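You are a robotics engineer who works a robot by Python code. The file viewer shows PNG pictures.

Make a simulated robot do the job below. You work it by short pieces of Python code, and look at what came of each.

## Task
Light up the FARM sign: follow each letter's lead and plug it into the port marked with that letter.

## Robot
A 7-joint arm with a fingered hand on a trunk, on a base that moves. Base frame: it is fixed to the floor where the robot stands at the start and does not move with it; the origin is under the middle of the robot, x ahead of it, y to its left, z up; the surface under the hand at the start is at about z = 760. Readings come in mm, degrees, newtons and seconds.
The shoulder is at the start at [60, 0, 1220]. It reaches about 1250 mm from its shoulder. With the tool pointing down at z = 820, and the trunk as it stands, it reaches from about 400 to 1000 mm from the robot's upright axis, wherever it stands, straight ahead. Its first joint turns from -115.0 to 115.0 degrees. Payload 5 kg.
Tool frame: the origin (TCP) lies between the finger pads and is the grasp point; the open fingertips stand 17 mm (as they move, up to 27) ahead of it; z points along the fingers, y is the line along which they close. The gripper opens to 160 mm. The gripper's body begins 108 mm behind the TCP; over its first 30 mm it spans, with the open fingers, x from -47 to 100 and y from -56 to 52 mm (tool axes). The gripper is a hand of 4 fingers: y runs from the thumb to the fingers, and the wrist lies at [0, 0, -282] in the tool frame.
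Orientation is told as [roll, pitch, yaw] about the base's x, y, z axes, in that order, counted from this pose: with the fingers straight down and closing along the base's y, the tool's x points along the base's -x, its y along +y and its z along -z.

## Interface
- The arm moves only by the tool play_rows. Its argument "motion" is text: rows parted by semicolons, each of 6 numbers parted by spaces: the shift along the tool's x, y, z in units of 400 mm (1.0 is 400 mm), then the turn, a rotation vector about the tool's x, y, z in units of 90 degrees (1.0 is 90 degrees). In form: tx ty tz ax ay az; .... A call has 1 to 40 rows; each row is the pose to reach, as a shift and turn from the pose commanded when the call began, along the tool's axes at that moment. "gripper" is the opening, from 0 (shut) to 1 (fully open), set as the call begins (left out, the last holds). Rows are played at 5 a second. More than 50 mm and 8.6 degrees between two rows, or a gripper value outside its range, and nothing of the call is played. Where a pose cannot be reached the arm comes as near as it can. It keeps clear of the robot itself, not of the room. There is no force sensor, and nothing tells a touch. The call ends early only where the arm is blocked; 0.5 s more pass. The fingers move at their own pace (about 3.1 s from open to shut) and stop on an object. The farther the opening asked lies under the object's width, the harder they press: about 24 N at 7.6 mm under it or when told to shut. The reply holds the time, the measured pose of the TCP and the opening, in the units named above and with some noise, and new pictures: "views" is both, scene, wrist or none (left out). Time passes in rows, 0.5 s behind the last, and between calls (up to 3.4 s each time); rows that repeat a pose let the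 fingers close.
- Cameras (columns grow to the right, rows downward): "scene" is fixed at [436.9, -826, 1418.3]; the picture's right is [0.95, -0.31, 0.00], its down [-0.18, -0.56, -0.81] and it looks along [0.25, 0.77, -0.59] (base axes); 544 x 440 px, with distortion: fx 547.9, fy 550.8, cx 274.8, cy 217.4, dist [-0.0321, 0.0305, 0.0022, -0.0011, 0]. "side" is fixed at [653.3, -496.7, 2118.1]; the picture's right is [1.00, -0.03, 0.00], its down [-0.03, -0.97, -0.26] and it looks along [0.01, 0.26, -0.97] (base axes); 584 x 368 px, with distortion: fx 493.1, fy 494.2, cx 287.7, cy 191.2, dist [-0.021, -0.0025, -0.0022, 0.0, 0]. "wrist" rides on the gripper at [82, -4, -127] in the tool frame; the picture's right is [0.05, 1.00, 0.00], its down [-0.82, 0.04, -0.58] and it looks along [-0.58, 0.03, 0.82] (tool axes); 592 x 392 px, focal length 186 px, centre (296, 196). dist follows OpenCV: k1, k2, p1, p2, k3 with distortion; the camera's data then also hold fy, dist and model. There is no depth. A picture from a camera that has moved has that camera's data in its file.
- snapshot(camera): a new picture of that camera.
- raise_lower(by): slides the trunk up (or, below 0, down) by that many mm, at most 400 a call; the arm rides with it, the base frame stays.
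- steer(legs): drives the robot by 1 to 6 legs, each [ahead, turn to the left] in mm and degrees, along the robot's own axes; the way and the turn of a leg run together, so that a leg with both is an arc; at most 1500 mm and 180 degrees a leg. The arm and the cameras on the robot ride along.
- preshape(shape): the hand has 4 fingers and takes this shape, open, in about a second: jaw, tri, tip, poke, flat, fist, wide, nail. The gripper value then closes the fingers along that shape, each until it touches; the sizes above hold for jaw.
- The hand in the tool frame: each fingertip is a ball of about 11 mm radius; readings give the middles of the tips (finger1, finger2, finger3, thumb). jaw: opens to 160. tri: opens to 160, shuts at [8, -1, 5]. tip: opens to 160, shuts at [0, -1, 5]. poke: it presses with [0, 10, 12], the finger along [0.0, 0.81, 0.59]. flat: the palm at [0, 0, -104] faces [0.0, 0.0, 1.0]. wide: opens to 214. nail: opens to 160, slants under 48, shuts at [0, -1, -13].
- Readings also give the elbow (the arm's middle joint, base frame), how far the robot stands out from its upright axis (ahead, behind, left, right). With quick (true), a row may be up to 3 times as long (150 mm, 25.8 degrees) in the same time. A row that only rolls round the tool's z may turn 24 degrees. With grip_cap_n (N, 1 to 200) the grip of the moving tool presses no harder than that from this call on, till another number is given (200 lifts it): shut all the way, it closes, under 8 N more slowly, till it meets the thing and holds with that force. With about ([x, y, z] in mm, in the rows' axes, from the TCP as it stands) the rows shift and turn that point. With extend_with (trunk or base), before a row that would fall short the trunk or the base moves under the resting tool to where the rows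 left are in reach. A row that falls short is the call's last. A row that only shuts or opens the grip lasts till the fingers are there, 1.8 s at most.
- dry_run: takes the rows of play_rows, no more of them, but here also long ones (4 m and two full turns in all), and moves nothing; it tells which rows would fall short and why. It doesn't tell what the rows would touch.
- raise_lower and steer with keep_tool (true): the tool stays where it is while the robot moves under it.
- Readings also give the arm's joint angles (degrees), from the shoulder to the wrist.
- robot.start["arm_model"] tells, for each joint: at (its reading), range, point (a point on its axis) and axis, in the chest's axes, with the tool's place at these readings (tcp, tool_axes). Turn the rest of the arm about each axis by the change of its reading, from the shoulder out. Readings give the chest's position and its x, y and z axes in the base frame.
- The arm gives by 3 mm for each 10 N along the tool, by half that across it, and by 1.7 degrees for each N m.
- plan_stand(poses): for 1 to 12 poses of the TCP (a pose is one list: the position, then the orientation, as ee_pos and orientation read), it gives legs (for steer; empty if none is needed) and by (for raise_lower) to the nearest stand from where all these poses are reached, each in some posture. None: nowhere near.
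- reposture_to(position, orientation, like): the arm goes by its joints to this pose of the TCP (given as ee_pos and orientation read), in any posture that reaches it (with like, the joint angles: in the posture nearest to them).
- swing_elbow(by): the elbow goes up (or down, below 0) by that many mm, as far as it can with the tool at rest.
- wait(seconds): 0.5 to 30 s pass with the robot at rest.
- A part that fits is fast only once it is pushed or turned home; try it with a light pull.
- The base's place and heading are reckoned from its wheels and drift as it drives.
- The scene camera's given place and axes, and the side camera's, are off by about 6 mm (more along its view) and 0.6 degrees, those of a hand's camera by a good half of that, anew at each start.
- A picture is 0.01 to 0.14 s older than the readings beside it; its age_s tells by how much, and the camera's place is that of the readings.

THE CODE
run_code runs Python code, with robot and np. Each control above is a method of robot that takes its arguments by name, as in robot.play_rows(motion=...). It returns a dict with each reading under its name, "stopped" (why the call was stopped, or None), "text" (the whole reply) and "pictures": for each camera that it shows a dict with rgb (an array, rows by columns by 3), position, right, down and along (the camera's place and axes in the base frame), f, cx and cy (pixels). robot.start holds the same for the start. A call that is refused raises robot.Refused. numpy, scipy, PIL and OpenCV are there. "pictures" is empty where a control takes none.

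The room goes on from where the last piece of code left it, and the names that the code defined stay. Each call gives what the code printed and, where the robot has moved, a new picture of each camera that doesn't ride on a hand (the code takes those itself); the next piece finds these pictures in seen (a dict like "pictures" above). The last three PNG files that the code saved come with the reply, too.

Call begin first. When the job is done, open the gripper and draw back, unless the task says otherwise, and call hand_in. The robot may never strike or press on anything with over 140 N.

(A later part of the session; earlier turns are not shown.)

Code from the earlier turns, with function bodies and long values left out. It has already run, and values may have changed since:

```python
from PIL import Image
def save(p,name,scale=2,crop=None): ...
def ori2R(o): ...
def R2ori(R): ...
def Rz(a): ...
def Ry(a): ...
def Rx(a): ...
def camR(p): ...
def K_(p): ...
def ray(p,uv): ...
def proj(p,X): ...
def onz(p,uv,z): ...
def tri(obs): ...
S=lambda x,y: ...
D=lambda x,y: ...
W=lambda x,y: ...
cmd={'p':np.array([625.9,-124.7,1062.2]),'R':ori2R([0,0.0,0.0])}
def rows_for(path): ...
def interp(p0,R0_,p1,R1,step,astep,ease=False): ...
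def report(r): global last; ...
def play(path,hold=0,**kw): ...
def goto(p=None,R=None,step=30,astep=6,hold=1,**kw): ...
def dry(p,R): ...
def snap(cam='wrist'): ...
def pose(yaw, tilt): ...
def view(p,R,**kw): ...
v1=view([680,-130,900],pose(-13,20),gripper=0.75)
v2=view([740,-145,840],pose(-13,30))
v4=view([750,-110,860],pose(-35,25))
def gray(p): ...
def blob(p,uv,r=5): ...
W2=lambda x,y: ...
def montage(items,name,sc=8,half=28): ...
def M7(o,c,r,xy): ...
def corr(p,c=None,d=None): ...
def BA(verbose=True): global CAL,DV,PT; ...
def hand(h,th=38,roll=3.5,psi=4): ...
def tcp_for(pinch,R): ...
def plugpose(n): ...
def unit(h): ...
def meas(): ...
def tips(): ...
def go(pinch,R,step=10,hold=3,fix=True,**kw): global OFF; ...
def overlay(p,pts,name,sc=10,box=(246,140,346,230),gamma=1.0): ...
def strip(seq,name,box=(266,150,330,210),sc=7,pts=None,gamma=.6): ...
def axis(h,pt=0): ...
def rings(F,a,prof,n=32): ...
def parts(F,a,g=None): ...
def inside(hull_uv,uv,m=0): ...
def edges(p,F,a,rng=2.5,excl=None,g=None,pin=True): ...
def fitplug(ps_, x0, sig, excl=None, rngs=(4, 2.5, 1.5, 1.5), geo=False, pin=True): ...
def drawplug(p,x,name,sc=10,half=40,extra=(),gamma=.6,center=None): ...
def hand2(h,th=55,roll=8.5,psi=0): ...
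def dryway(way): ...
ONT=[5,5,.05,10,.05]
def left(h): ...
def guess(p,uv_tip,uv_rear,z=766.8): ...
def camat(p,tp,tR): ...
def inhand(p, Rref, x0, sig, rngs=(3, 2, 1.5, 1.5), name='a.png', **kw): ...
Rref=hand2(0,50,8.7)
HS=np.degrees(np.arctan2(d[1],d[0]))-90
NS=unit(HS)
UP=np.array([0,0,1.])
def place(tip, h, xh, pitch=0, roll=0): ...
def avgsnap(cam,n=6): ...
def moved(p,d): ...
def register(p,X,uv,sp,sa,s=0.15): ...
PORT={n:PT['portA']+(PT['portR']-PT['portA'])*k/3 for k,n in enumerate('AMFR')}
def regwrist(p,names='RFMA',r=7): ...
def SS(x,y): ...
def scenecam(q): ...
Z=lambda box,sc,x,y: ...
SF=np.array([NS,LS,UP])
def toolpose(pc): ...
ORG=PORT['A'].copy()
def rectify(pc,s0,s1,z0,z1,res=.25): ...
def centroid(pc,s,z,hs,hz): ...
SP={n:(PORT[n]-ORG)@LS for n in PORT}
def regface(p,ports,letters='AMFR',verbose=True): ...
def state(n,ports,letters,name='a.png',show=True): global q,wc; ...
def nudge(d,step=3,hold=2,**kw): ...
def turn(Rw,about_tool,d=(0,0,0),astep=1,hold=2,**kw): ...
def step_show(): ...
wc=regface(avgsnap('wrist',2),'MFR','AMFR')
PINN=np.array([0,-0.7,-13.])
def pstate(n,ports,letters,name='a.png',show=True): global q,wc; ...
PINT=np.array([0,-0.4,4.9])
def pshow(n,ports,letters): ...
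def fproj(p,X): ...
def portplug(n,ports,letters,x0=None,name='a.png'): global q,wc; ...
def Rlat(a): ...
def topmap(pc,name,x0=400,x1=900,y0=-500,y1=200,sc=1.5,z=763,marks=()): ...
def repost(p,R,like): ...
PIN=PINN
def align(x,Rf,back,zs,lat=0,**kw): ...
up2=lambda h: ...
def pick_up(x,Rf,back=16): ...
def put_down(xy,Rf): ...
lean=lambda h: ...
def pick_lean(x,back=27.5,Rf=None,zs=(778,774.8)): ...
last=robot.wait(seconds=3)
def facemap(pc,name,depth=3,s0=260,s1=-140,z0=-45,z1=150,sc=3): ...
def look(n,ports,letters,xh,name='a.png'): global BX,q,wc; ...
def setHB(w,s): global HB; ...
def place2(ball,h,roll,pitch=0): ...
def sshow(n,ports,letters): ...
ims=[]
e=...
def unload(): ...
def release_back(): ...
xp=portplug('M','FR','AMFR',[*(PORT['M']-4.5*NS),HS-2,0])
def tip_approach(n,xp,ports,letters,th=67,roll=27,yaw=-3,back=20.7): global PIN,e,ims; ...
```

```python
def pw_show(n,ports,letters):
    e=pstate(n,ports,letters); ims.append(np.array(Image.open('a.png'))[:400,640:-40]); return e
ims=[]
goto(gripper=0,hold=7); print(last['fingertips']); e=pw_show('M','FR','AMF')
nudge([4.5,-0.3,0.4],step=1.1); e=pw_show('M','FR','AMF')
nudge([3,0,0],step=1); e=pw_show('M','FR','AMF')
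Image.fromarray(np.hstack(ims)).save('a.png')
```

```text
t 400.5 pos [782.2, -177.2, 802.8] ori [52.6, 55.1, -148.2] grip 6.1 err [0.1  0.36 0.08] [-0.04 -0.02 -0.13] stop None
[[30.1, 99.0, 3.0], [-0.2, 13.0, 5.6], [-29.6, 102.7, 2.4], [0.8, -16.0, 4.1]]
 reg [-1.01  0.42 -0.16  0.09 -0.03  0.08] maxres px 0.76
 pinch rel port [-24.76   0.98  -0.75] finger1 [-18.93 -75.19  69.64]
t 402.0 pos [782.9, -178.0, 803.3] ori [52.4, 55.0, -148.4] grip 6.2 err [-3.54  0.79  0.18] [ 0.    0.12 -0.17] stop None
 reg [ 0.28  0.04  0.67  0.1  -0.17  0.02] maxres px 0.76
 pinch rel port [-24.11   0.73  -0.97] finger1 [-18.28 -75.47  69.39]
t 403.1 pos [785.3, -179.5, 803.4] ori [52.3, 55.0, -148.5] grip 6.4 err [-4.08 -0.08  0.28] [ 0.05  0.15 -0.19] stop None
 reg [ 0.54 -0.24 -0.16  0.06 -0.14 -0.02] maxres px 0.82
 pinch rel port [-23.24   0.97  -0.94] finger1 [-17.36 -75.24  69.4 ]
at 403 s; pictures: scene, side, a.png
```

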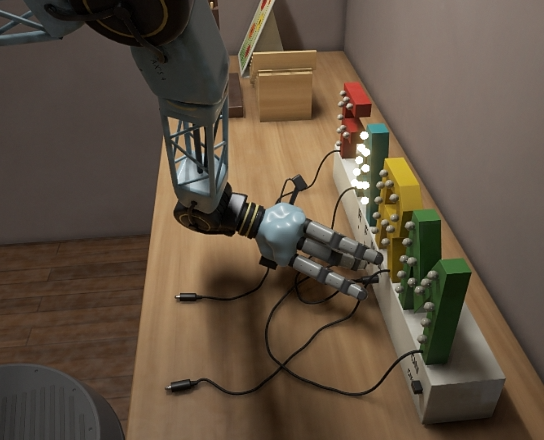

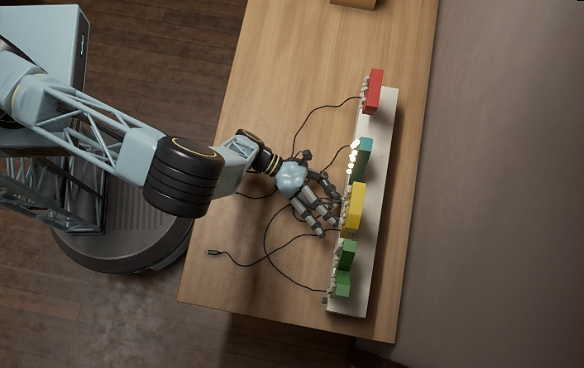

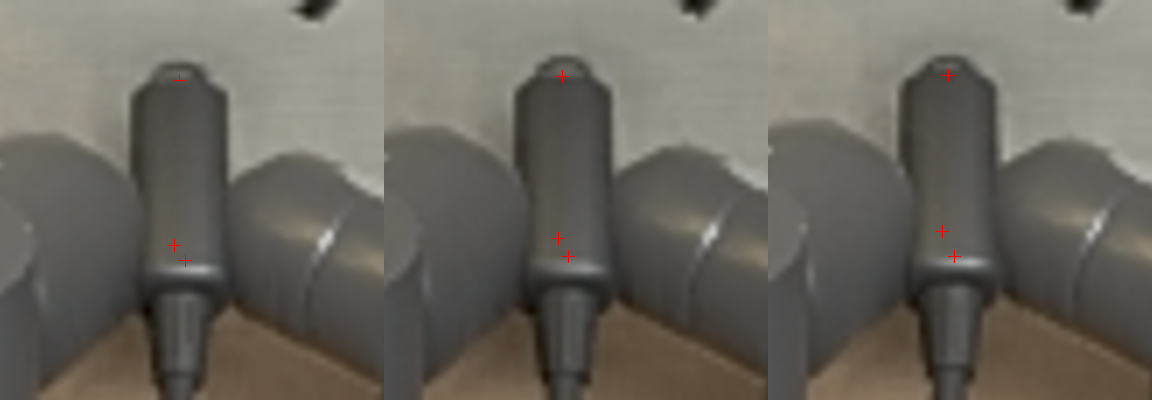

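```python
ims=[]
nudge([2,0,0],step=1); e=pw_show('M','FR','AMF'); print(last['fingertips'])
nudge([1.5,0,0],step=1); e=pw_show('M','FR','AMF')
Image.fromarray(np.hstack(ims)).save('a.png')
```

```text
t 404.2 pos [787.1, -178.9, 802.8] ori [52.4, 55.0, -148.5] grip 6.4 err [-4.23  0.94 -0.32] [ 0.    0.12 -0.27] stop None
 reg [-0.18  1.47  0.67  0.12 -0.16 -0.  ] maxres px 0.74
 pinch rel port [-19.67   0.91  -0.87] finger1 [-13.97 -75.29  69.5 ]
[[30.1, 99.0, 3.0], [-0.2, 13.0, 5.6], [-29.6, 102.7, 2.4], [0.3, -15.8, 2.6]]
t 405.1 pos [787.5, -179.0, 802.9] ori [52.4, 55.0, -148.5] grip 6.5 err [-5.3   1.15 -0.22] [ 0.    0.12 -0.27] stop None
 reg [ 0.43  0.2  -1.04  0.08 -0.06  0.16] maxres px 0.87
 pinch rel port [-19.28   0.98  -0.64] finger1 [-13.51 -75.22  69.72]
at 405 s; pictures: scene, side, a.png
```

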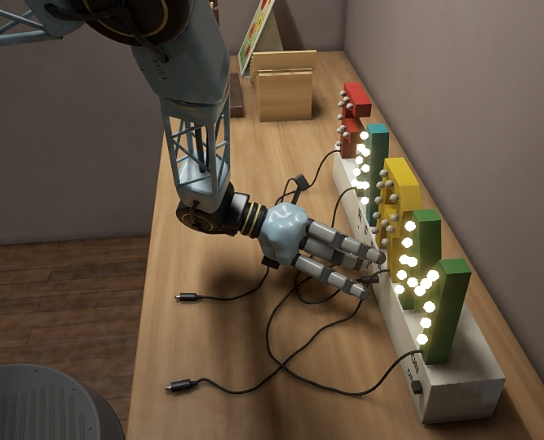

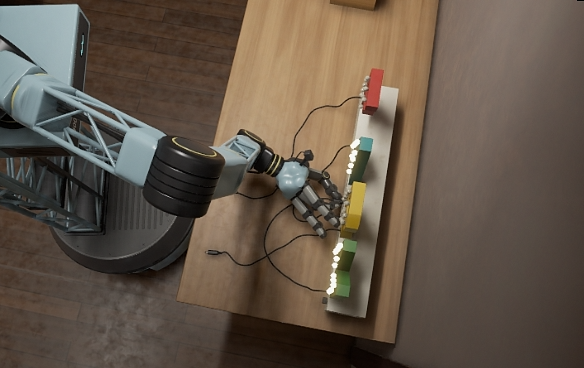

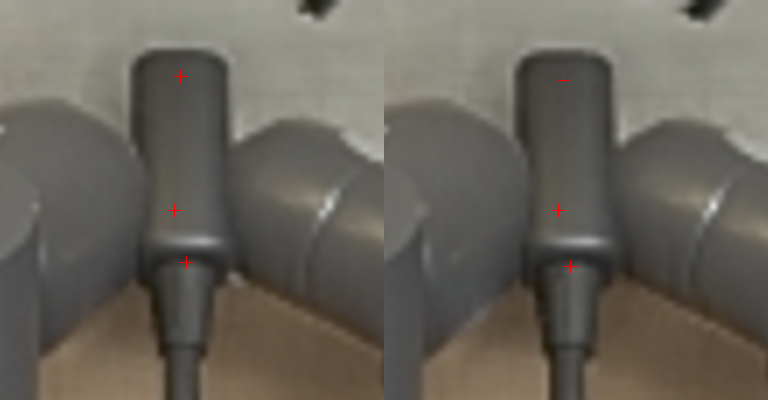

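```python
ims=[]
nudge([0.8,0,0],step=1); e=pstate('M','FR','AMF',show=False)
nudge([-7.5,0,0],step=2); e=pstate('M','FR','AMF',show=False)
nudge([1.2,0,0],step=2,hold=0); release_back()
xp=portplug('M','FR','AMFR',[*(PORT['M']),HS,0],name='b.png')
goto([640,-150,970],pose(-192,-25),step=25,hold=0,gripper=0.9)
repost([600,-130,1000],pose(-192,0),[0,40,0,115,0,30,95])
goto(hold=2); p=snap(); topmap(corr(p),'a.png')
```

```text
t 405.8 pos [787.6, -179.0, 802.9] ori [52.4, 55.0, -148.5] grip 6.5 err [-5.98  1.32 -0.22] [ 0.    0.12 -0.27] stop None
 reg [ 0.5   0.29 -1.08  0.06 -0.06  0.15] maxres px 0.74
 pinch rel port [-19.26   1.01  -0.66] finger1 [-13.51 -75.17  69.73]
t 407.1 pos [786.6, -179.0, 803.2] ori [52.5, 55.1, -148.1] grip 6.2 err [ 0.35 -0.25  0.08] [0.01 0.01 0.05] stop None
 reg [-0.25 -0.63 -0.54  0.12 -0.06  0.02] maxres px 0.68
 pinch rel port [-20.19   0.76  -0.38] finger1 [-14.63 -75.36  70.08]
t 407.5 pos [786.8, -179.1, 803.1] ori [52.5, 55.1, -148.3] grip 6.2 err [-0.62 -0.1  -0.02] [ 0.01  0.01 -0.15] stop None
t 409.7 pos [786.6, -179.1, 803.0] ori [52.5, 55.1, -148.3] grip 19.1 err [-0.82 -0.1  -0.12] [ 0.01  0.01 -0.15] stop None
t 411.1 pos [779.8, -172.3, 830.6] ori [52.5, 55.1, -148.3] grip 19.1 err [ 1.32  0.7  -0.52] [ 0.01  0.01 -0.15] stop None
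t 413.0 pos [724.0, -161.8, 856.1] ori [52.5, 55.1, -148.2] grip 19.1 err [-0.69 -0.29 -0.02] [ 0.01  0.01 -0.05] stop None
 reg [-0.8   0.5   0.86  0.14 -0.09  0.07] maxres px 0.48
fit [ 813.03 -185.79  801.93  -11.77    1.11] n [40, 31] rms px 0.31702107332026197
 front [ 0.49 -0.02  0.18] rear [-26.3   -0.15  -0.34] ball [7.29 0.02 0.31] yaw 0.2892575259143779 pitch 1.1079785671326925
t 415.3 pos [639.7, -150.9, 969.2] ori [-0.2, 25.2, 167.9] grip 140.4 err [-0.3 -0.9 -0.8] [ 0.14 -0.23 -0.02] stop None
t 418.7 pos [600.5, -129.6, 1000.2] ori [0.3, 0.1, 167.9] grip 143.0 err [0.5 0.4 0.2] [-0.31 -0.04 -0.1 ] stop None
[7.4, 27.3, -7.2, 119.7, 5.9, 33.2, 83.2]
t 419.4 pos [600.6, -129.5, 1000.3] ori [0.3, 0.1, 168.0] grip 143.0 err [0.6 0.5 0.3] [-0.31 -0.04 -0.  ] stop None
at 419 s; pictures: scene, side, b.png, a.png
```

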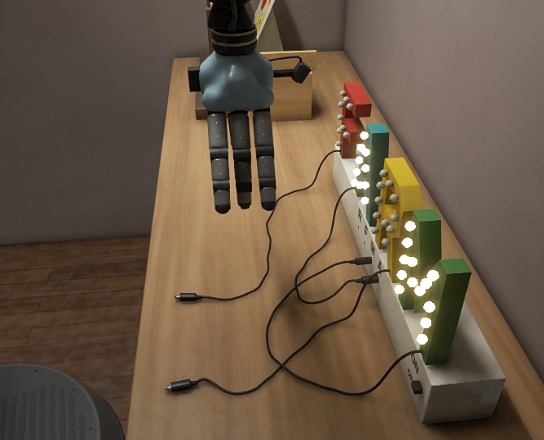

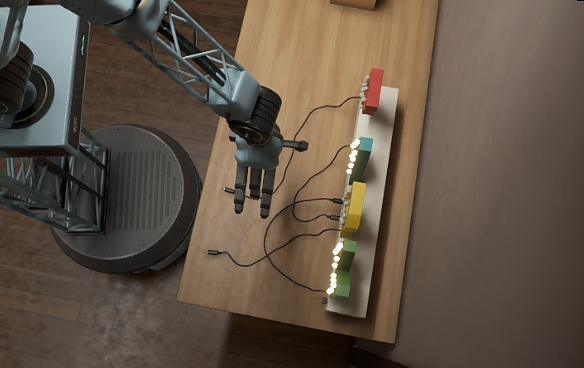

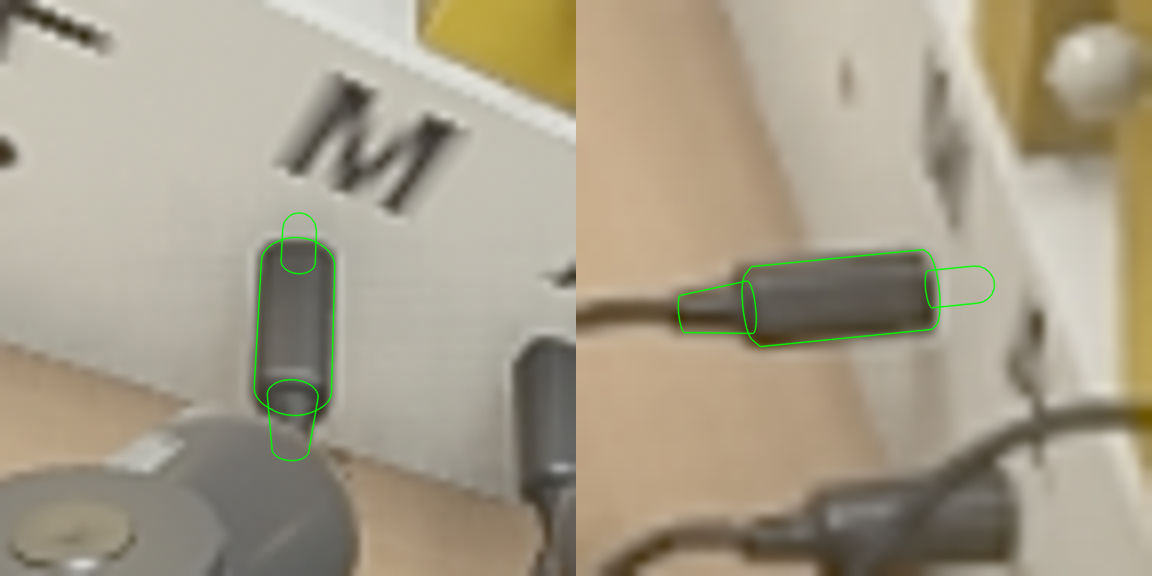

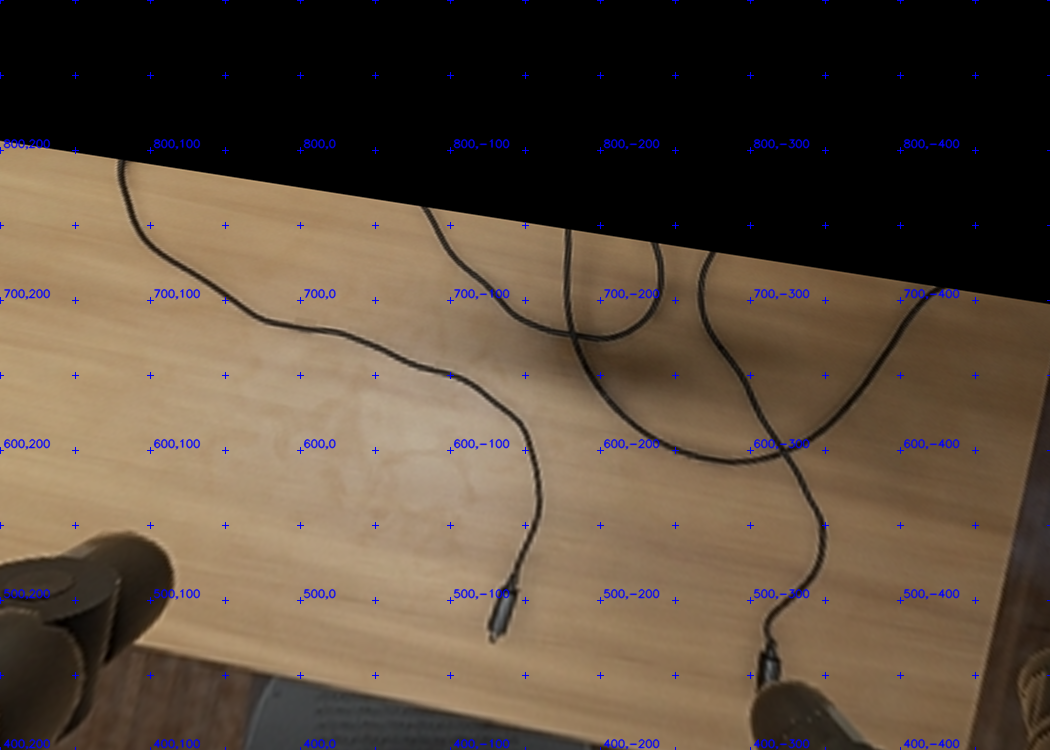

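```python
last=robot.preshape(shape='nail'); PIN=PINN
f,h=plugpose('F'); xF=np.array([*f[:2],766.8,h,0]); xF=fitplug([corr(p)],xF,ONT,rngs=(3,2,1.5))
up1=lambda h:hand(h,0,0,0)
OFF=np.array([0,0,0.8])
goto([520,-135,900],up1(xF[3]),step=25,hold=0,gripper=0.14)
xF=align(xF,up1,16,(840,792),hold=6)
```

```text
fit [ 482.86 -130.81  766.8  -198.82   -0.  ] n [28] rms px 0.20020790657629314
t 422.0 pos [519.6, -134.5, 900.8] ori [-0.1, 0.0, 161.1] grip 80.4 err [-0.4  0.5  0.8] [ 0.09 -0.03 -0.08] stop None
t 424.6 pos [497.4, -137.0, 826.3] ori [-0.1, 0.0, 161.2] grip 22.0 err [-0.38 -0.37  0.1 ] [ 0.09 -0.03  0.02] stop None
  pinch err [-0.38 -0.37 -0.7 ] OFF [0.  0.  0.8]
fit [ 480.85 -131.54  766.81 -198.4    -0.  ] n [64] rms px 0.2969419795530873
t 426.0 pos [496.2, -137.6, 779.0] ori [0.0, -0.2, 161.6] grip 22.0 err [ 0.39 -0.34  0.8 ] [0.06 0.19 0.  ] stop None
  pinch err [ 0.39 -0.34  0.  ] OFF [0.  0.  0.8]
fit [ 480.75 -132.42  766.82 -198.76   -0.  ] n [69] rms px 0.29602668114928193
[[ 485.39 -265.32  794.4 ]
 [ 489.33 -158.08  790.8 ]
 [ 428.13 -244.79  793.01]
 [ 502.91 -115.06  793.5 ]]
at 426 s; pictures: scene, side, a.png
```

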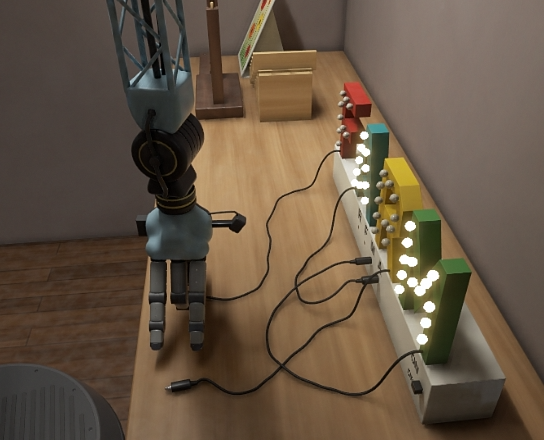

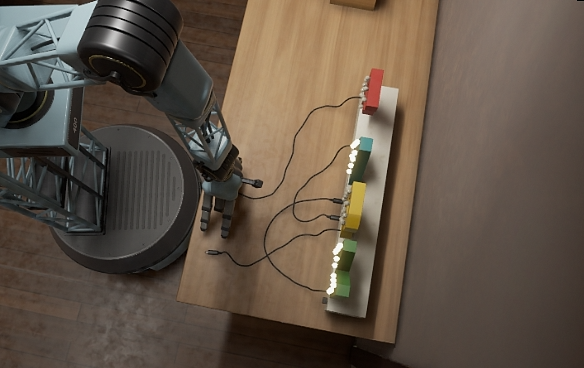

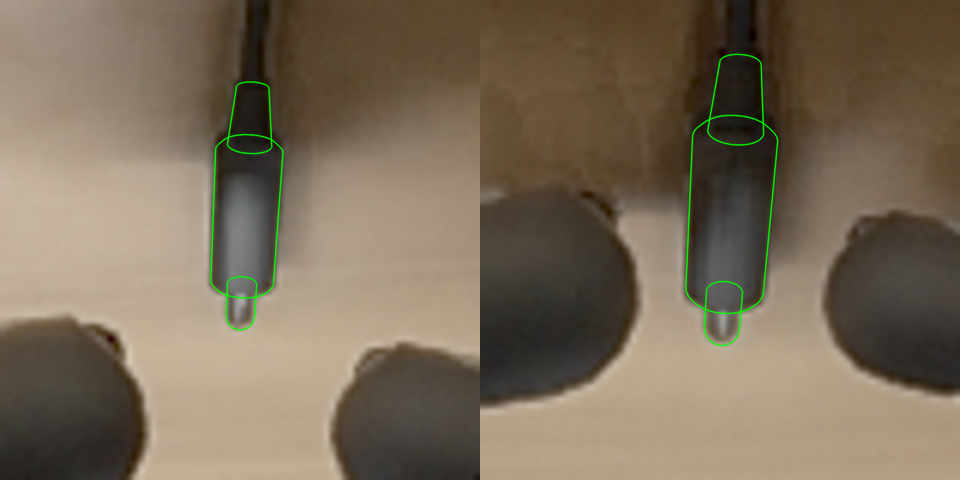

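```python
pin=pick_up(xF,up1)
if 4.5<last['grip_width']<8:
    go([500,-135,828],up1(-198),step=10,hold=0,fix=False)
    go([535,-135,832],up1(-130),step=15,hold=0,fix=False)
    go([590,-115,832],up1(-60),step=15,hold=0,fix=False)
    go([640,-90,825],up1(5),step=15,hold=3,fix=False); print(last['joint angles'])
    p=snap(); save(p,'a.png',2)
```

```text
t 427.3 pos [495.9, -138.6, 761.9] ori [0.0, -0.1, 161.2] grip 22.0 err [ 0.23 -0.37 -1.3 ] [ 0.03  0.09 -0.04] stop None
  pinch err [ 0.23 -0.37 -2.1 ] OFF [0.  0.  0.8]
[777.35 773.7  775.85 776.4 ]
t 428.0 pos [495.8, -137.3, 758.2] ori [0.0, 0.0, 161.2] grip 22.2 err [ 0.13  0.93 -0.3 ] [ 0.    0.   -0.04] stop None
  pinch err [ 0.13  0.93 -1.1 ] OFF [0.  0.  0.8]
[773.7 770.2 772.1 772.7]
t 430.1 pos [496.5, -140.3, 760.5] ori [1.3, -0.1, 161.1] grip 5.7 err [ 0.83 -2.07  2.  ] [-1.2   0.51 -0.14] stop None
t 431.7 pos [496.2, -137.8, 774.9] ori [0.1, -0.1, 161.1] grip 6.1 err [ 0.53  0.43 -1.3 ] [-0.06  0.13 -0.14] stop None
  pinch err [ 0.53  0.43 -2.1 ] OFF [0.  0.  0.8]
t 433.0 pos [495.0, -137.4, 791.4] ori [0.0, -0.1, 161.1] grip 6.1 err [-0.67  0.83  0.2 ] [ 0.03  0.09 -0.14] stop None
  pinch err [-0.67  0.83 -0.6 ] OFF [0.  0.  0.8]
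[[30.1, 95.2, 3.7], [-0.3, 11.6, -12.2], [-30.8, 102.1, 1.3], [-0.5, -16.7, -14.2]]
t 434.1 pos [500.3, -135.5, 815.0] ori [-0.1, -0.2, 162.2] grip 6.1 err [0.52 0.17 0.8 ] [0.16 0.16 0.2 ] stop None
  pinch err [0.52 0.17 0.  ] OFF [0.  0.  0.8]
t 437.0 pos [535.2, -135.9, 817.6] ori [0.0, -0.1, -129.8] grip 6.1 err [-0.34 -0.45 -0.6 ] [-0.08  0.06  0.2 ] stop None
  pinch err [-0.34 -0.45 -1.4 ] OFF [0.  0.  0.8]
t 439.8 pos [591.3, -115.0, 818.2] ori [0.1, -0.2, -60.1] grip 6.1 err [ 0.69 -0.35  0.  ] [-0.12 -0.19 -0.1 ] stop None
  pinch err [ 0.69 -0.35 -0.8 ] OFF [0.  0.  0.8]
t 442.8 pos [640.2, -89.1, 811.2] ori [0.0, 0.0, 4.6] grip 6.1 err [0.26 0.2  0.  ] [ 0.   0.  -0.4] stop None
  pinch err [ 0.26  0.2  -0.8 ] OFF [0.  0.  0.8]
[36.6, 55.6, 34.5, 113.4, -62.1, 32.0, -52.0]
at 443 s; pictures: scene, side, t.png, a.png
```

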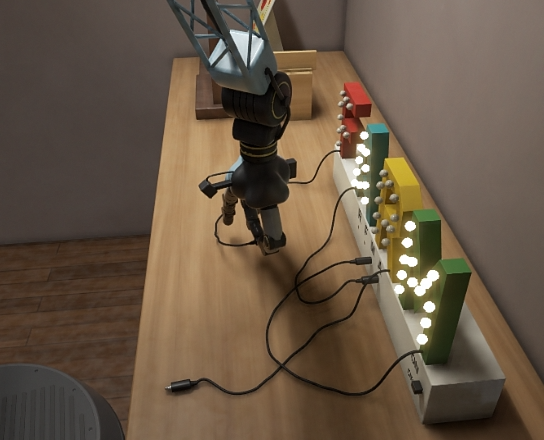

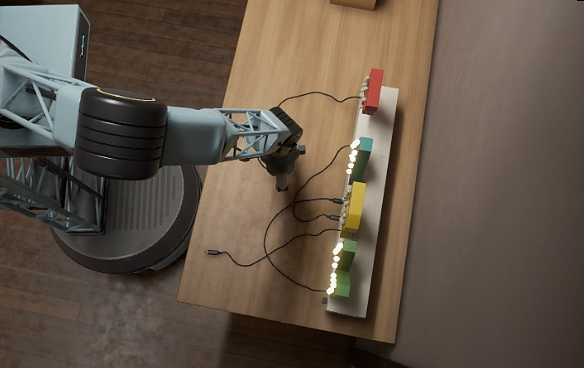

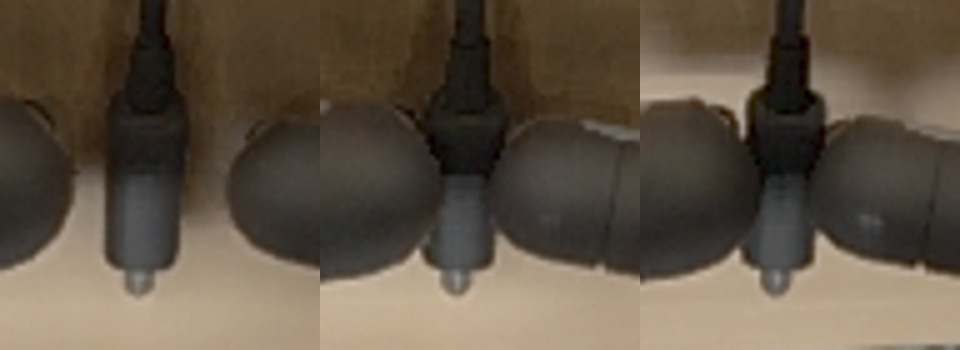

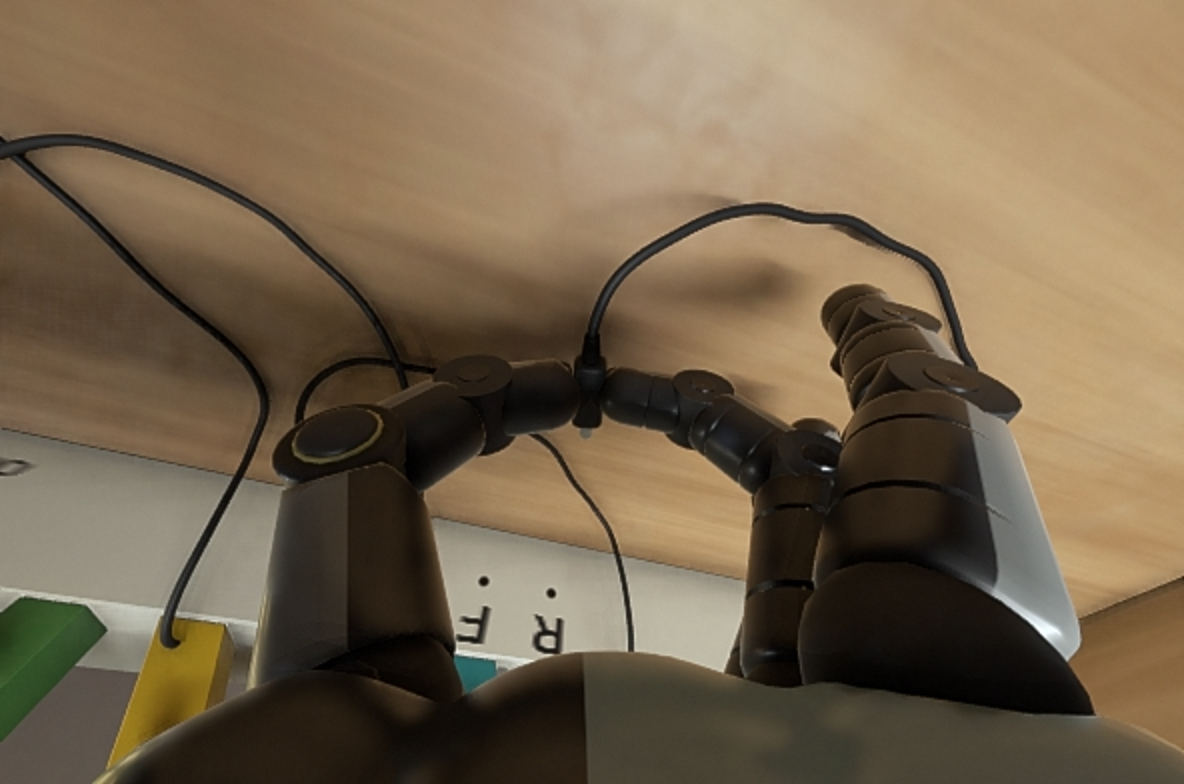

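```python
OFF=np.array([0,0,0.0])
put_down([648,-80],hand(5,0,7,0))
goto([610,-90,900],pose(-20,0),step=20,hold=0,gripper=0.3)
goto([600,-90,930],pose(-110,0),astep=8,hold=0)
goto([600,-90,930],pose(-195,0),astep=8,hold=0); print(last['joint angles'])
go([635,-85,830],lean(-15),step=15,hold=3,fix=False); print(last['joint angles'])
p=snap(); save(p,'a.png',2)
```

```text
t 444.0 pos [648.9, -76.7, 782.6] ori [7.0, -0.1, 5.1] grip 6.7 err [1.1  1.03 0.42] [ 0.01 -0.1   0.1 ] stop None
  pinch err [1.1  1.03 0.42] OFF [0. 0. 0.]
t 445.4 pos [647.8, -77.0, 761.8] ori [7.1, -0.1, 5.1] grip 6.7 err [-0.    0.73 -1.18] [ 0.11 -0.09  0.1 ] stop None
  pinch err [-0.    0.73 -1.18] OFF [0. 0. 0.]
[769.84 775.18 768.13 773.83]
t 447.2 pos [647.8, -76.9, 761.9] ori [7.1, -0.1, 5.1] grip 12.1 err [-0.    0.83 -1.08] [ 0.11 -0.09  0.1 ] stop None
t 448.8 pos [647.8, -76.9, 761.7] ori [7.0, -0.1, 5.1] grip 31.5 err [-0.    0.83 -1.28] [ 0.01 -0.1   0.1 ] stop None
t 450.5 pos [646.8, -78.1, 803.1] ori [7.0, -0.1, 5.1] grip 31.5 err [-1.   -0.37  0.92] [ 0.01 -0.1   0.1 ] stop None
  pinch err [-1.   -0.37  0.92] OFF [0. 0. 0.]
t 452.2 pos [610.5, -90.3, 900.8] ori [0.1, -0.1, -20.2] grip 48.5 err [ 0.5 -0.3  0.8] [ 0.06 -0.13 -0.2 ] stop None
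t 455.1 pos [599.8, -90.0, 929.9] ori [0.0, 0.0, -110.1] grip 48.5 err [-0.2  0.  -0.1] [ 0.   0.  -0.1] stop None
t 457.7 pos [600.4, -90.3, 929.8] ori [0.2, -0.1, 164.9] grip 48.5 err [ 0.4 -0.3 -0.2] [-0.17  0.15 -0.1 ] stop None
[7.2, 33.8, -2.6, 121.1, 3.0, 25.4, 93.0]
t 460.1 pos [645.6, -89.0, 821.2] ori [14.2, 49.0, 175.6] grip 48.5 err [ 1.51  0.54 -0.66] [-0.03  0.13 -0.23] stop None
  pinch err [ 1.51  0.54 -0.66] OFF [0. 0. 0.]
[-15.3, 58.1, -15.6, 135.9, 15.8, -57.4, 99.1]
at 460 s; pictures: scene, side, a.png
```

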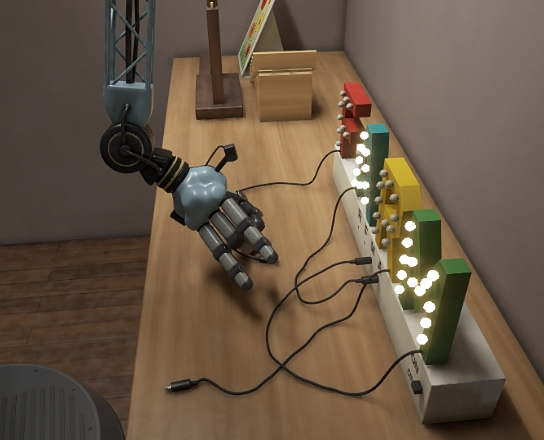

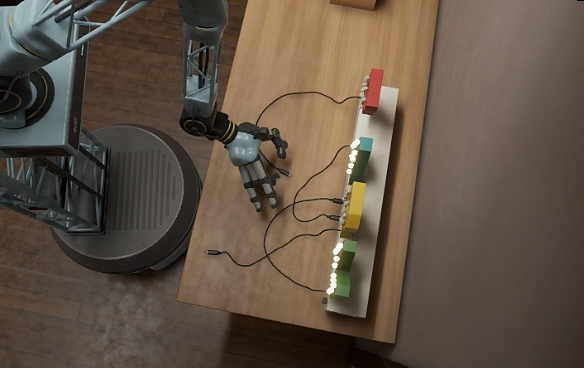

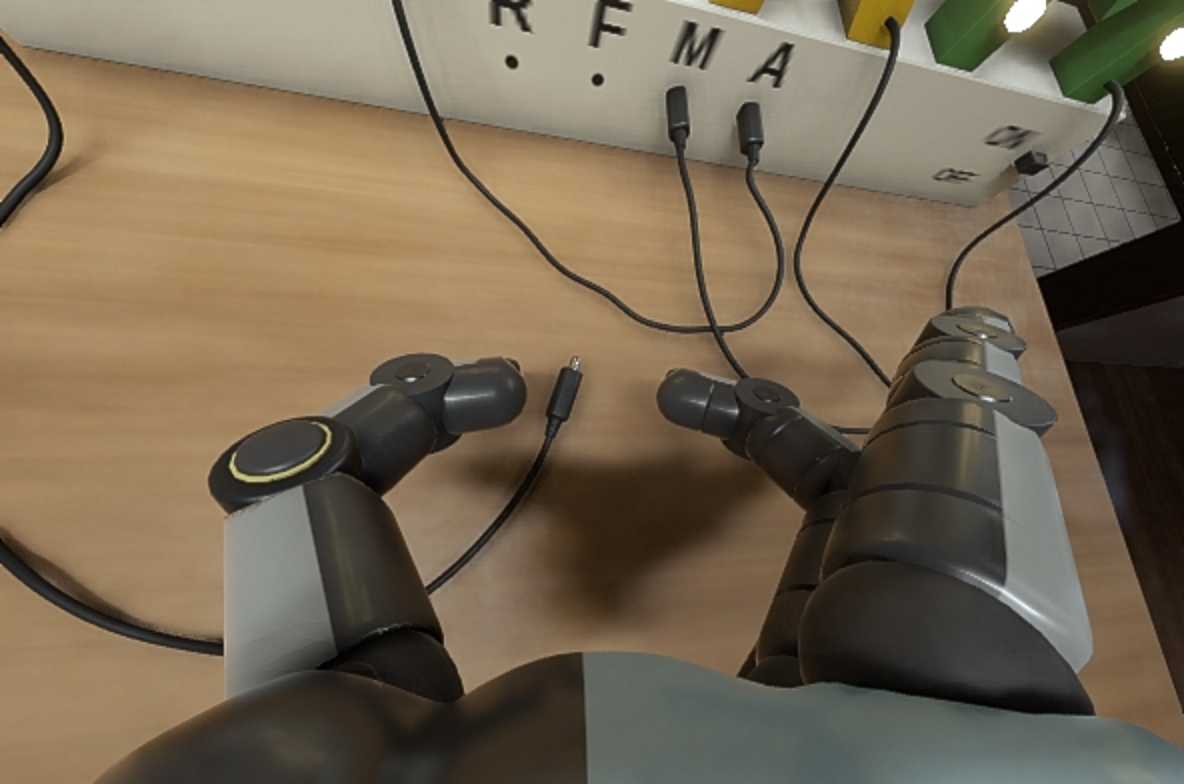

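```python
xF=guess(p,W2(576,356),W2(558,416)); xF=fitplug([corr(p)],xF,ONT,rngs=(3,2,1.5))
lean=lambda h:hand2(h,50,8.7)
R=lean(xF[3]); pin=xF[:3]-27.5*unit(xF[3]); pin[2]=775
if dryway([(tcp_for(pin+[0,0,35],R),R),(tcp_for(pin,R),R)]):
    xF=align(xF,lean,27.5,(810,788),lat=1.2,gripper=0.135,hold=5); print(last['joint angles'])
```

```text
fit [663.79 -94.68 766.81 -30.03  -0.  ] n [63] rms px 0.4061247625062057
every row is in reach
fingertips at the last pose, as now bent (base frame): [[598.0, -193.0, 816.0], [623.0, -112.0, 780.0], [559.0, -180.0, 772.0], [657.0, -49.0, 770.0]]
t 462.2 pos [647.6, -87.2, 801.3] ori [13.2, 49.3, 159.8] grip 22.8 err [-0.62 -0.64 -0.55] [ 0.09 -0.12 -0.24] stop None
  pinch err [-0.62 -0.64 -0.55] OFF [0. 0. 0.]
fit [663.31 -93.35 766.83 -29.76  -0.  ] n [75] rms px 0.5005269615920269
t 463.3 pos [647.8, -84.6, 778.9] ori [13.2, 49.2, 160.4] grip 22.8 err [ 0.1   0.7  -0.95] [ 0.12 -0.02  0.09] stop None
  pinch err [ 0.1   0.7  -0.95] OFF [0. 0. 0.]
fit [663.79 -94.61 766.85 -30.42  -0.01] n [83] rms px 0.756602787774233
[[ 599.4  -189.56  827.36]
 [ 628.7   -97.45  789.66]
 [ 560.98 -178.12  783.32]
 [ 650.88  -58.4   784.38]]
[-19.8, 63.0, -13.1, 129.2, 35.9, -50.9, 100.1]
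at 463 s; pictures: scene, side, a.png
```

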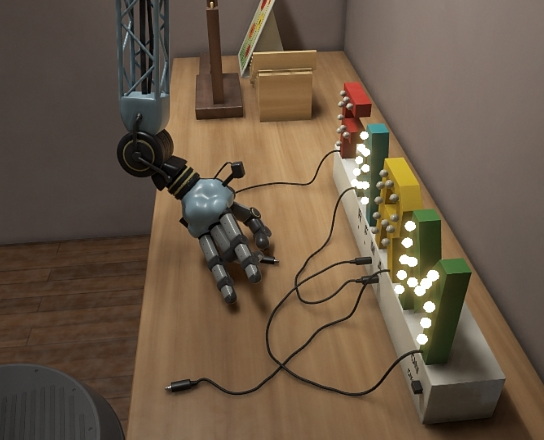

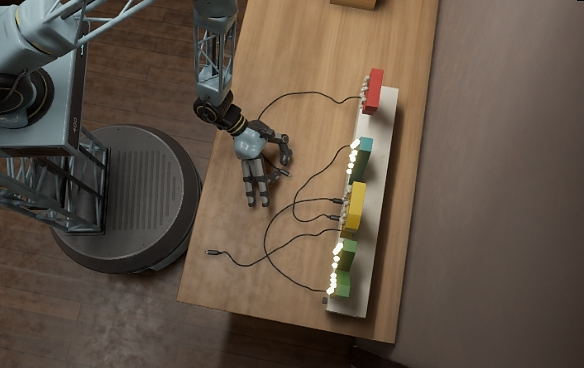

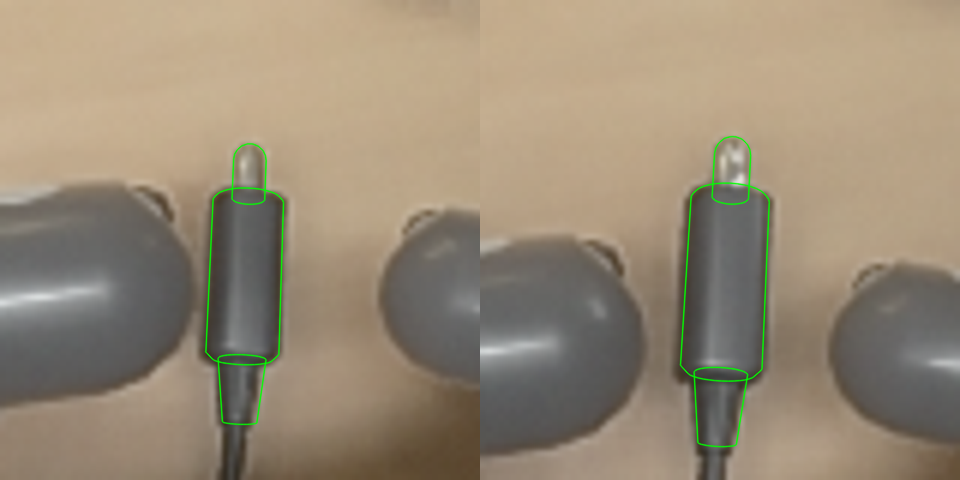

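```python
OFF=np.array([0,0,-0.3])
xF=pick_lean(xF)
```

```text
fit [663.79 -94.6  766.88 -30.37  -0.01] n [83] rms px 0.7533768625543354
shift [ 0.02 -1.34]
t 464.6 pos [648.3, -86.5, 769.3] ori [13.2, 49.3, 159.9] grip 22.8 err [ 0.65  0.22 -0.85] [ 0.09 -0.12  0.2 ] stop None
[817.75 780.03 773.63 774.77]
t 465.6 pos [646.7, -86.2, 768.4] ori [12.9, 49.2, 159.5] grip 22.7 err [-0.95  0.52  1.45] [ 0.31 -0.09  0.03] stop None
[816.47 779.09 772.42 773.97]
t 468.1 pos [646.3, -87.6, 768.9] ori [14.6, 48.8, 160.9] grip 3.2 err [-1.35 -0.88  1.95] [-0.61  0.66  0.14] stop None
t 469.1 pos [646.8, -86.7, 772.3] ori [13.9, 49.0, 160.2] grip 3.2 err [-0.85  0.02  1.45] [-0.24  0.32 -0.03] stop None
t 470.8 pos [647.9, -85.9, 790.5] ori [13.2, 49.2, 160.0] grip 3.0 err [0.25 0.82 0.65] [ 0.12 -0.02  0.3 ] stop None
[[29.7, 94.3, 4.8], [-0.7, 12.5, -12.4], [-30.0, 106.0, -0.8], [-0.3, -15.9, -12.9]]
at 471 s; pictures: scene, side, t.png
```

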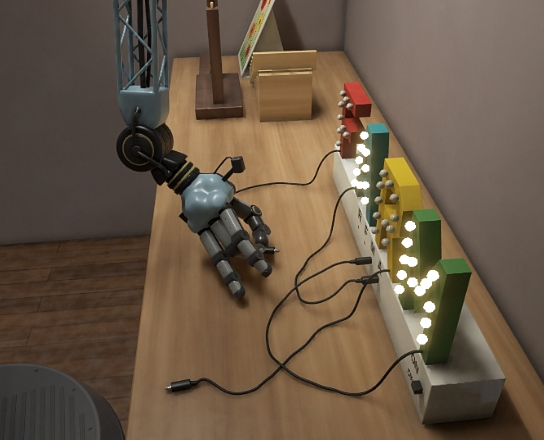

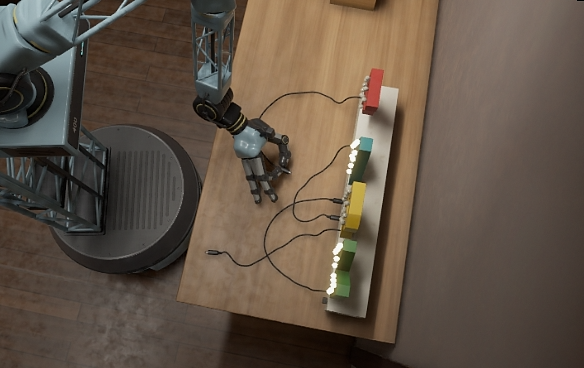

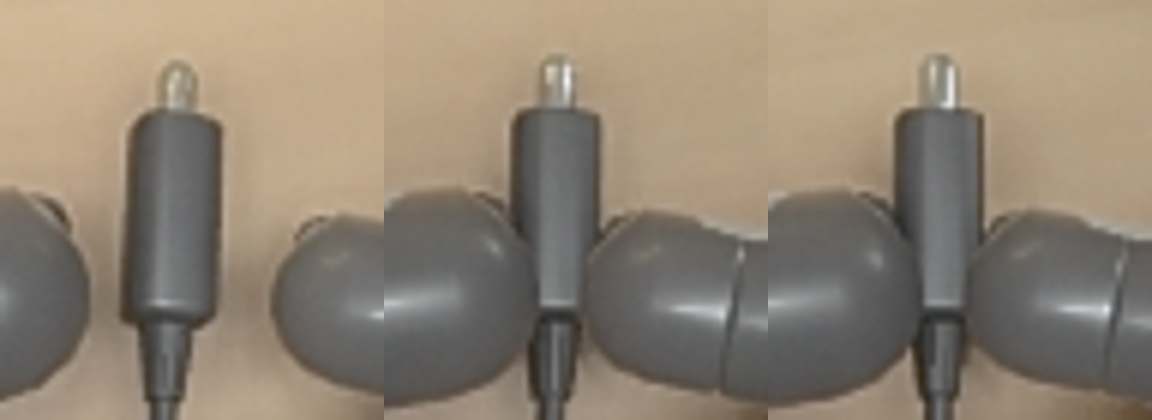

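```python
c1,c2,c4=corr(v1),corr(v2),corr(v4)
BULB=[]
for l in ([(c2,W(648,620)),(c1,W(667,575)),(c4,W2(517,478))],[(c2,W(641,694)),(c1,W(662,625)),(c4,W2(512,531))],[(c2,W(632,781)),(c1,W(655,684)),(c4,W2(503,592))],[(c1,W(560,607)),(c4,W2(430,520))],[(c1,W(575,654)),(c4,W2(440,565))],
          [(c2,W(822,647)),(c1,W(793,593)),(c4,W2(638,484))],[(c2,W(917,663)),(c1,W(864,606)),(c4,W2(721,490))],[(c1,W(918,579)),(c4,W2(789,511))],[(c2,W(845,717)),(c1,W(808,640)),(c4,W2(657,538))]):
    X,res=tri(l); BULB.append(SF@(X-ORG)); print(BULB[-1],np.abs(res).max())
BULB=np.array(BULB)
def chain(pts,rad,n=4):
    pts=np.array(pts,float); return [(pts[i]+(pts[i+1]-pts[i])*t,rad[i]+(rad[i+1]-rad[i])*t) for i in range(len(pts)-1) for t in np.linspace(0,1,n)]
def handmodel(shape,curl=1.):
    S_=[]
    for x in (30,-30):
        a=np.radians(-16.5*(1-curl)); c,s=np.cos(a),np.sin(a); m=np.array([40,-104.])
        pts=[(x,*(m+np.array([[c,-s],[s,c]])@(np.array(q)-m))) for q in ((94.5,4.6),(84,-18),(67,-50),(40,-104))]
        S_+=[('f1' if x>0 else 'f3',)+k for k in chain(pts,[11.5,12,13,14])]
    if shape=='nail': f2=[(0,13,-12),(0,37,-19),(0,58,-50),(0,40,-104)]; th=[(0,-17,-14),(0,-45,-22),(0,-68,-58),(0,-42,-104)]
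    else: f2=[(0,16,5.5),(0,34,-13),(0,50,-48),(0,40,-104)]; th=[(0,-18,4),(0,-32,-21),(0,-56,-55),(0,-42,-104)]
    return S_+[('f2',)+k for k in chain(f2,[11,12,13,14])]+[('th',)+k for k in chain(th,[12.5,14,17,17])]
def clear(shape,pinch_rel,R,n,filled):
    out={}
    for curl in (0,.5,1):
      for nm,c,r in handmodel(shape,curl):
        w=SF@(PORT[n]-ORG)+pinch_rel+SF@R@(c-(PINN if shape=='nail' else PINT))
        d={'bulb':np.linalg.norm(BULB-w,axis=1).min()-r-7.5,'table':w[2]+40.5-r,'face':(-w[0] if w[2]<43 else min(3-w[0],np.hypot(w[0],w[2]-43)))-r}
        for m in filled:
            t=np.linspace(0,75,26); ax=np.c_[-t,np.full(26,SP[m]),-np.clip(t-40,0,None)**2/70]; d['plug'+m]=(np.linalg.norm(ax-w,axis=1)-np.where(t<28,6.5,3)).min()-r
        for k,v in d.items():
            if v<out.get(k,(1e9,))[0]: out[k]=(round(float(v),1),nm)
    return out
for n,filled in (('F','AM'),('R','AMF')):
    for roll in (18,22,26,30,34):
        R=hand2(HS-5,50,roll); pr=SF@(Rz(HS-3.5)@Rx(-(roll-8.7))@-np.array([35.3,0,-9]))+[2.5,0,0]
        print(n,'nail',roll,clear('nail',pr,R,n,filled))
    for th,roll in ((67,23),(67,27),(67,32),(60,22),(60,26),(74,27)):
        print(n,'tip',th,roll,clear('tip',np.array([-19.3,0,0]),hand2(HS-3,th,roll),n,filled))
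goto(gripper=0,grip_cap_n=12,hold=2)
xh,im=inhand(snap(),Rref,[28,-.5,-9,2,0],[4,4,.05,5,.05],pin=False,rngs=(4,2.5,1.5,1.5),name='b.png')
pin=cmd['p']+cmd['R']@PIN; pin[2]=835; goto(tcp_for(pin,cmd['R']),step=8,hold=0)
pn,Rn=place(PORT['F']-42*NS+32*UP,HS-3,xh,roll=-4); go(pn,Rn,step=12,fix=False)
look('F','FR','AMF',xh)
```

```text
[-1.83 36.88 73.74] 1.1
[ -0.36  36.98 103.53] 0.9
[ -0.98  36.82 134.39] 0.9
[ -1.7  -21.36  94.77] 0.2
[ -0.59  -7.65 120.28] 0.1
[ -3.34 111.78  83.33] 0.9
[ -1.13 152.93  88.83] 0.7
[-57.4  168.54 103.98] 11.4
[ -1.7  119.65 110.04] 1.0
F nail 18 {'bulb': (8.2, 'f1'), 'table': (27.2, 'th'), 'face': (-1.6, 'f1'), 'plugA': (-8.1, 'f3'), 'plugM': (14.3, 'f2')}
F nail 22 {'bulb': (3.9, 'f1'), 'table': (24.0, 'th'), 'face': (-1.2, 'f1'), 'plugA': (-1.3, 'f3'), 'plugM': (16.9, 'f2')}
F nail 26 {'bulb': (-0.6, 'f1'), 'table': (20.9, 'th'), 'face': (-1.6, 'f1'), 'plugA': (5.5, 'f3'), 'plugM': (19.5, 'f2')}
F nail 30 {'bulb': (-5.2, 'f1'), 'table': (17.7, 'th'), 'face': (-1.9, 'f1'), 'plugA': (12.4, 'f3'), 'plugM': (22.0, 'f2')}
F nail 34 {'bulb': (-9.0, 'f1'), 'table': (14.7, 'th'), 'face': (-2.3, 'f1'), 'plugA': (19.3, 'f3'), 'plugM': (24.2, 'f2')}
F tip 67 23 {'bulb': (4.0, 'f1'), 'table': (21.4, 'th'), 'face': (3.4, 'f1'), 'plugA': (-2.9, 'f3'), 'plugM': (11.0, 'f2')}
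F tip 67 27 {'bulb': (-1.7, 'f1'), 'table': (19.1, 'th'), 'face': (3.1, 'f1'), 'plugA': (2.8, 'f3'), 'plugM': (12.8, 'f2')}
F tip 67 32 {'bulb': (-7.4, 'f1'), 'table': (13.9, 'th'), 'face': (2.8, 'f1'), 'plugA': (10.6, 'f3'), 'plugM': (15.2, 'f2')}
F tip 60 22 {'bulb': (3.5, 'f1'), 'table': (21.8, 'th'), 'face': (0.2, 'f1'), 'plugA': (-2.9, 'f3'), 'plugM': (11.5, 'f2')}
F tip 60 26 {'bulb': (-1.6, 'f1'), 'table': (20.7, 'th'), 'face': (-0.1, 'f1'), 'plugA': (3.9, 'f3'), 'plugM': (13.4, 'f2')}
F tip 74 27 {'bulb': (-0.4, 'f1'), 'table': (13.0, 'th'), 'face': (6.6, 'f1'), 'plugA': (0.5, 'f3'), 'plugM': (11.8, 'f2')}
R nail 18 {'bulb': (3.2, 'f1'), 'table': (27.2, 'th'), 'face': (-1.6, 'f1'), 'plugA': (25.9, 'f3'), 'plugM': (-8.1, 'f3'), 'plugF': (14.3, 'f2')}
R nail 22 {'bulb': (2.0, 'f1'), 'table': (24.0, 'th'), 'face': (-1.2, 'f1'), 'plugA': (30.9, 'f3'), 'plugM': (-1.3, 'f3'), 'plugF': (16.9, 'f2')}
R nail 26 {'bulb': (4.2, 'f1'), 'table': (20.9, 'th'), 'face': (-1.6, 'f1'), 'plugA': (36.9, 'f3'), 'plugM': (5.5, 'f3'), 'plugF': (19.5, 'f2')}
R nail 30 {'bulb': (5.2, 'f1'), 'table': (17.7, 'th'), 'face': (-1.9, 'f1'), 'plugA': (43.1, 'f3'), 'plugM': (12.4, 'f3'), 'plugF': (22.0, 'f2')}
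R nail 34 {'bulb': (1.7, 'f1'), 'table': (14.7, 'th'), 'face': (-2.3, 'f1'), 'plugA': (47.8, 'f3'), 'plugM': (19.3, 'f3'), 'plugF': (24.2, 'f2')}
R tip 67 23 {'bulb': (7.7, 'f1'), 'table': (21.4, 'th'), 'face': (3.4, 'f1'), 'plugA': (26.2, 'f3'), 'plugM': (-2.9, 'f3'), 'plugF': (11.0, 'f2')}
R tip 67 27 {'bulb': (11.6, 'f1'), 'table': (19.1, 'th'), 'face': (3.1, 'f1'), 'plugA': (32.2, 'f3'), 'plugM': (2.8, 'f3'), 'plugF': (12.8, 'f2')}
R tip 67 32 {'bulb': (13.6, 'f1'), 'table': (13.9, 'th'), 'face': (2.8, 'f1'), 'plugA': (39.9, 'f3'), 'plugM': (10.6, 'f3'), 'plugF': (15.2, 'f2')}
R tip 60 22 {'bulb': (4.3, 'f1'), 'table': (21.8, 'th'), 'face': (0.2, 'f1'), 'plugA': (27.8, 'f3'), 'plugM': (-2.9, 'f3'), 'plugF': (11.5, 'f2')}
R tip 60 26 {'bulb': (7.8, 'f1'), 'table': (20.7, 'th'), 'face': (-0.1, 'f1'), 'plugA': (33.5, 'f3'), 'plugM': (3.9, 'f3'), 'plugF': (13.4, 'f2')}
R tip 74 27 {'bulb': (14.3, 'f1'), 'table': (13.0, 'th'), 'face': (6.6, 'f1'), 'plugA': (29.1, 'f3'), 'plugM': (0.5, 'f3'), 'plugF': (11.8, 'f2')}
t 471.9 pos [647.9, -85.9, 790.4] ori [13.2, 49.2, 160.0] grip 3.4 err [0.25 0.82 0.55] [ 0.12 -0.02  0.3 ] stop None
fit [27.75  0.16 -8.99  4.94 -0.  ] n [39] rms px 0.5021052495726276
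t 473.4 pos [647.7, -86.5, 826.6] ori [13.3, 49.0, 159.9] grip 3.5 err [ 0.05  0.22 -0.25] [0.13 0.19 0.12] stop None
t 476.1 pos [754.7, -123.7, 834.2] ori [7.1, 49.2, 165.3] grip 3.5 err [-0.22 -0.48 -0.64] [ 0.16  0.19 -0.14] stop None
  pinch err [-0.22 -0.48 -0.34] OFF [ 0.   0.  -0.3]
 reg [-0.49 -0.    0.38  0.1  -0.08 -0.  ] maxres px 0.81
pred ball [-43.13   0.36  32.58] scene zoom xy [970.94 305.02]
at 476 s; pictures: scene, side, b.png, a.png
```

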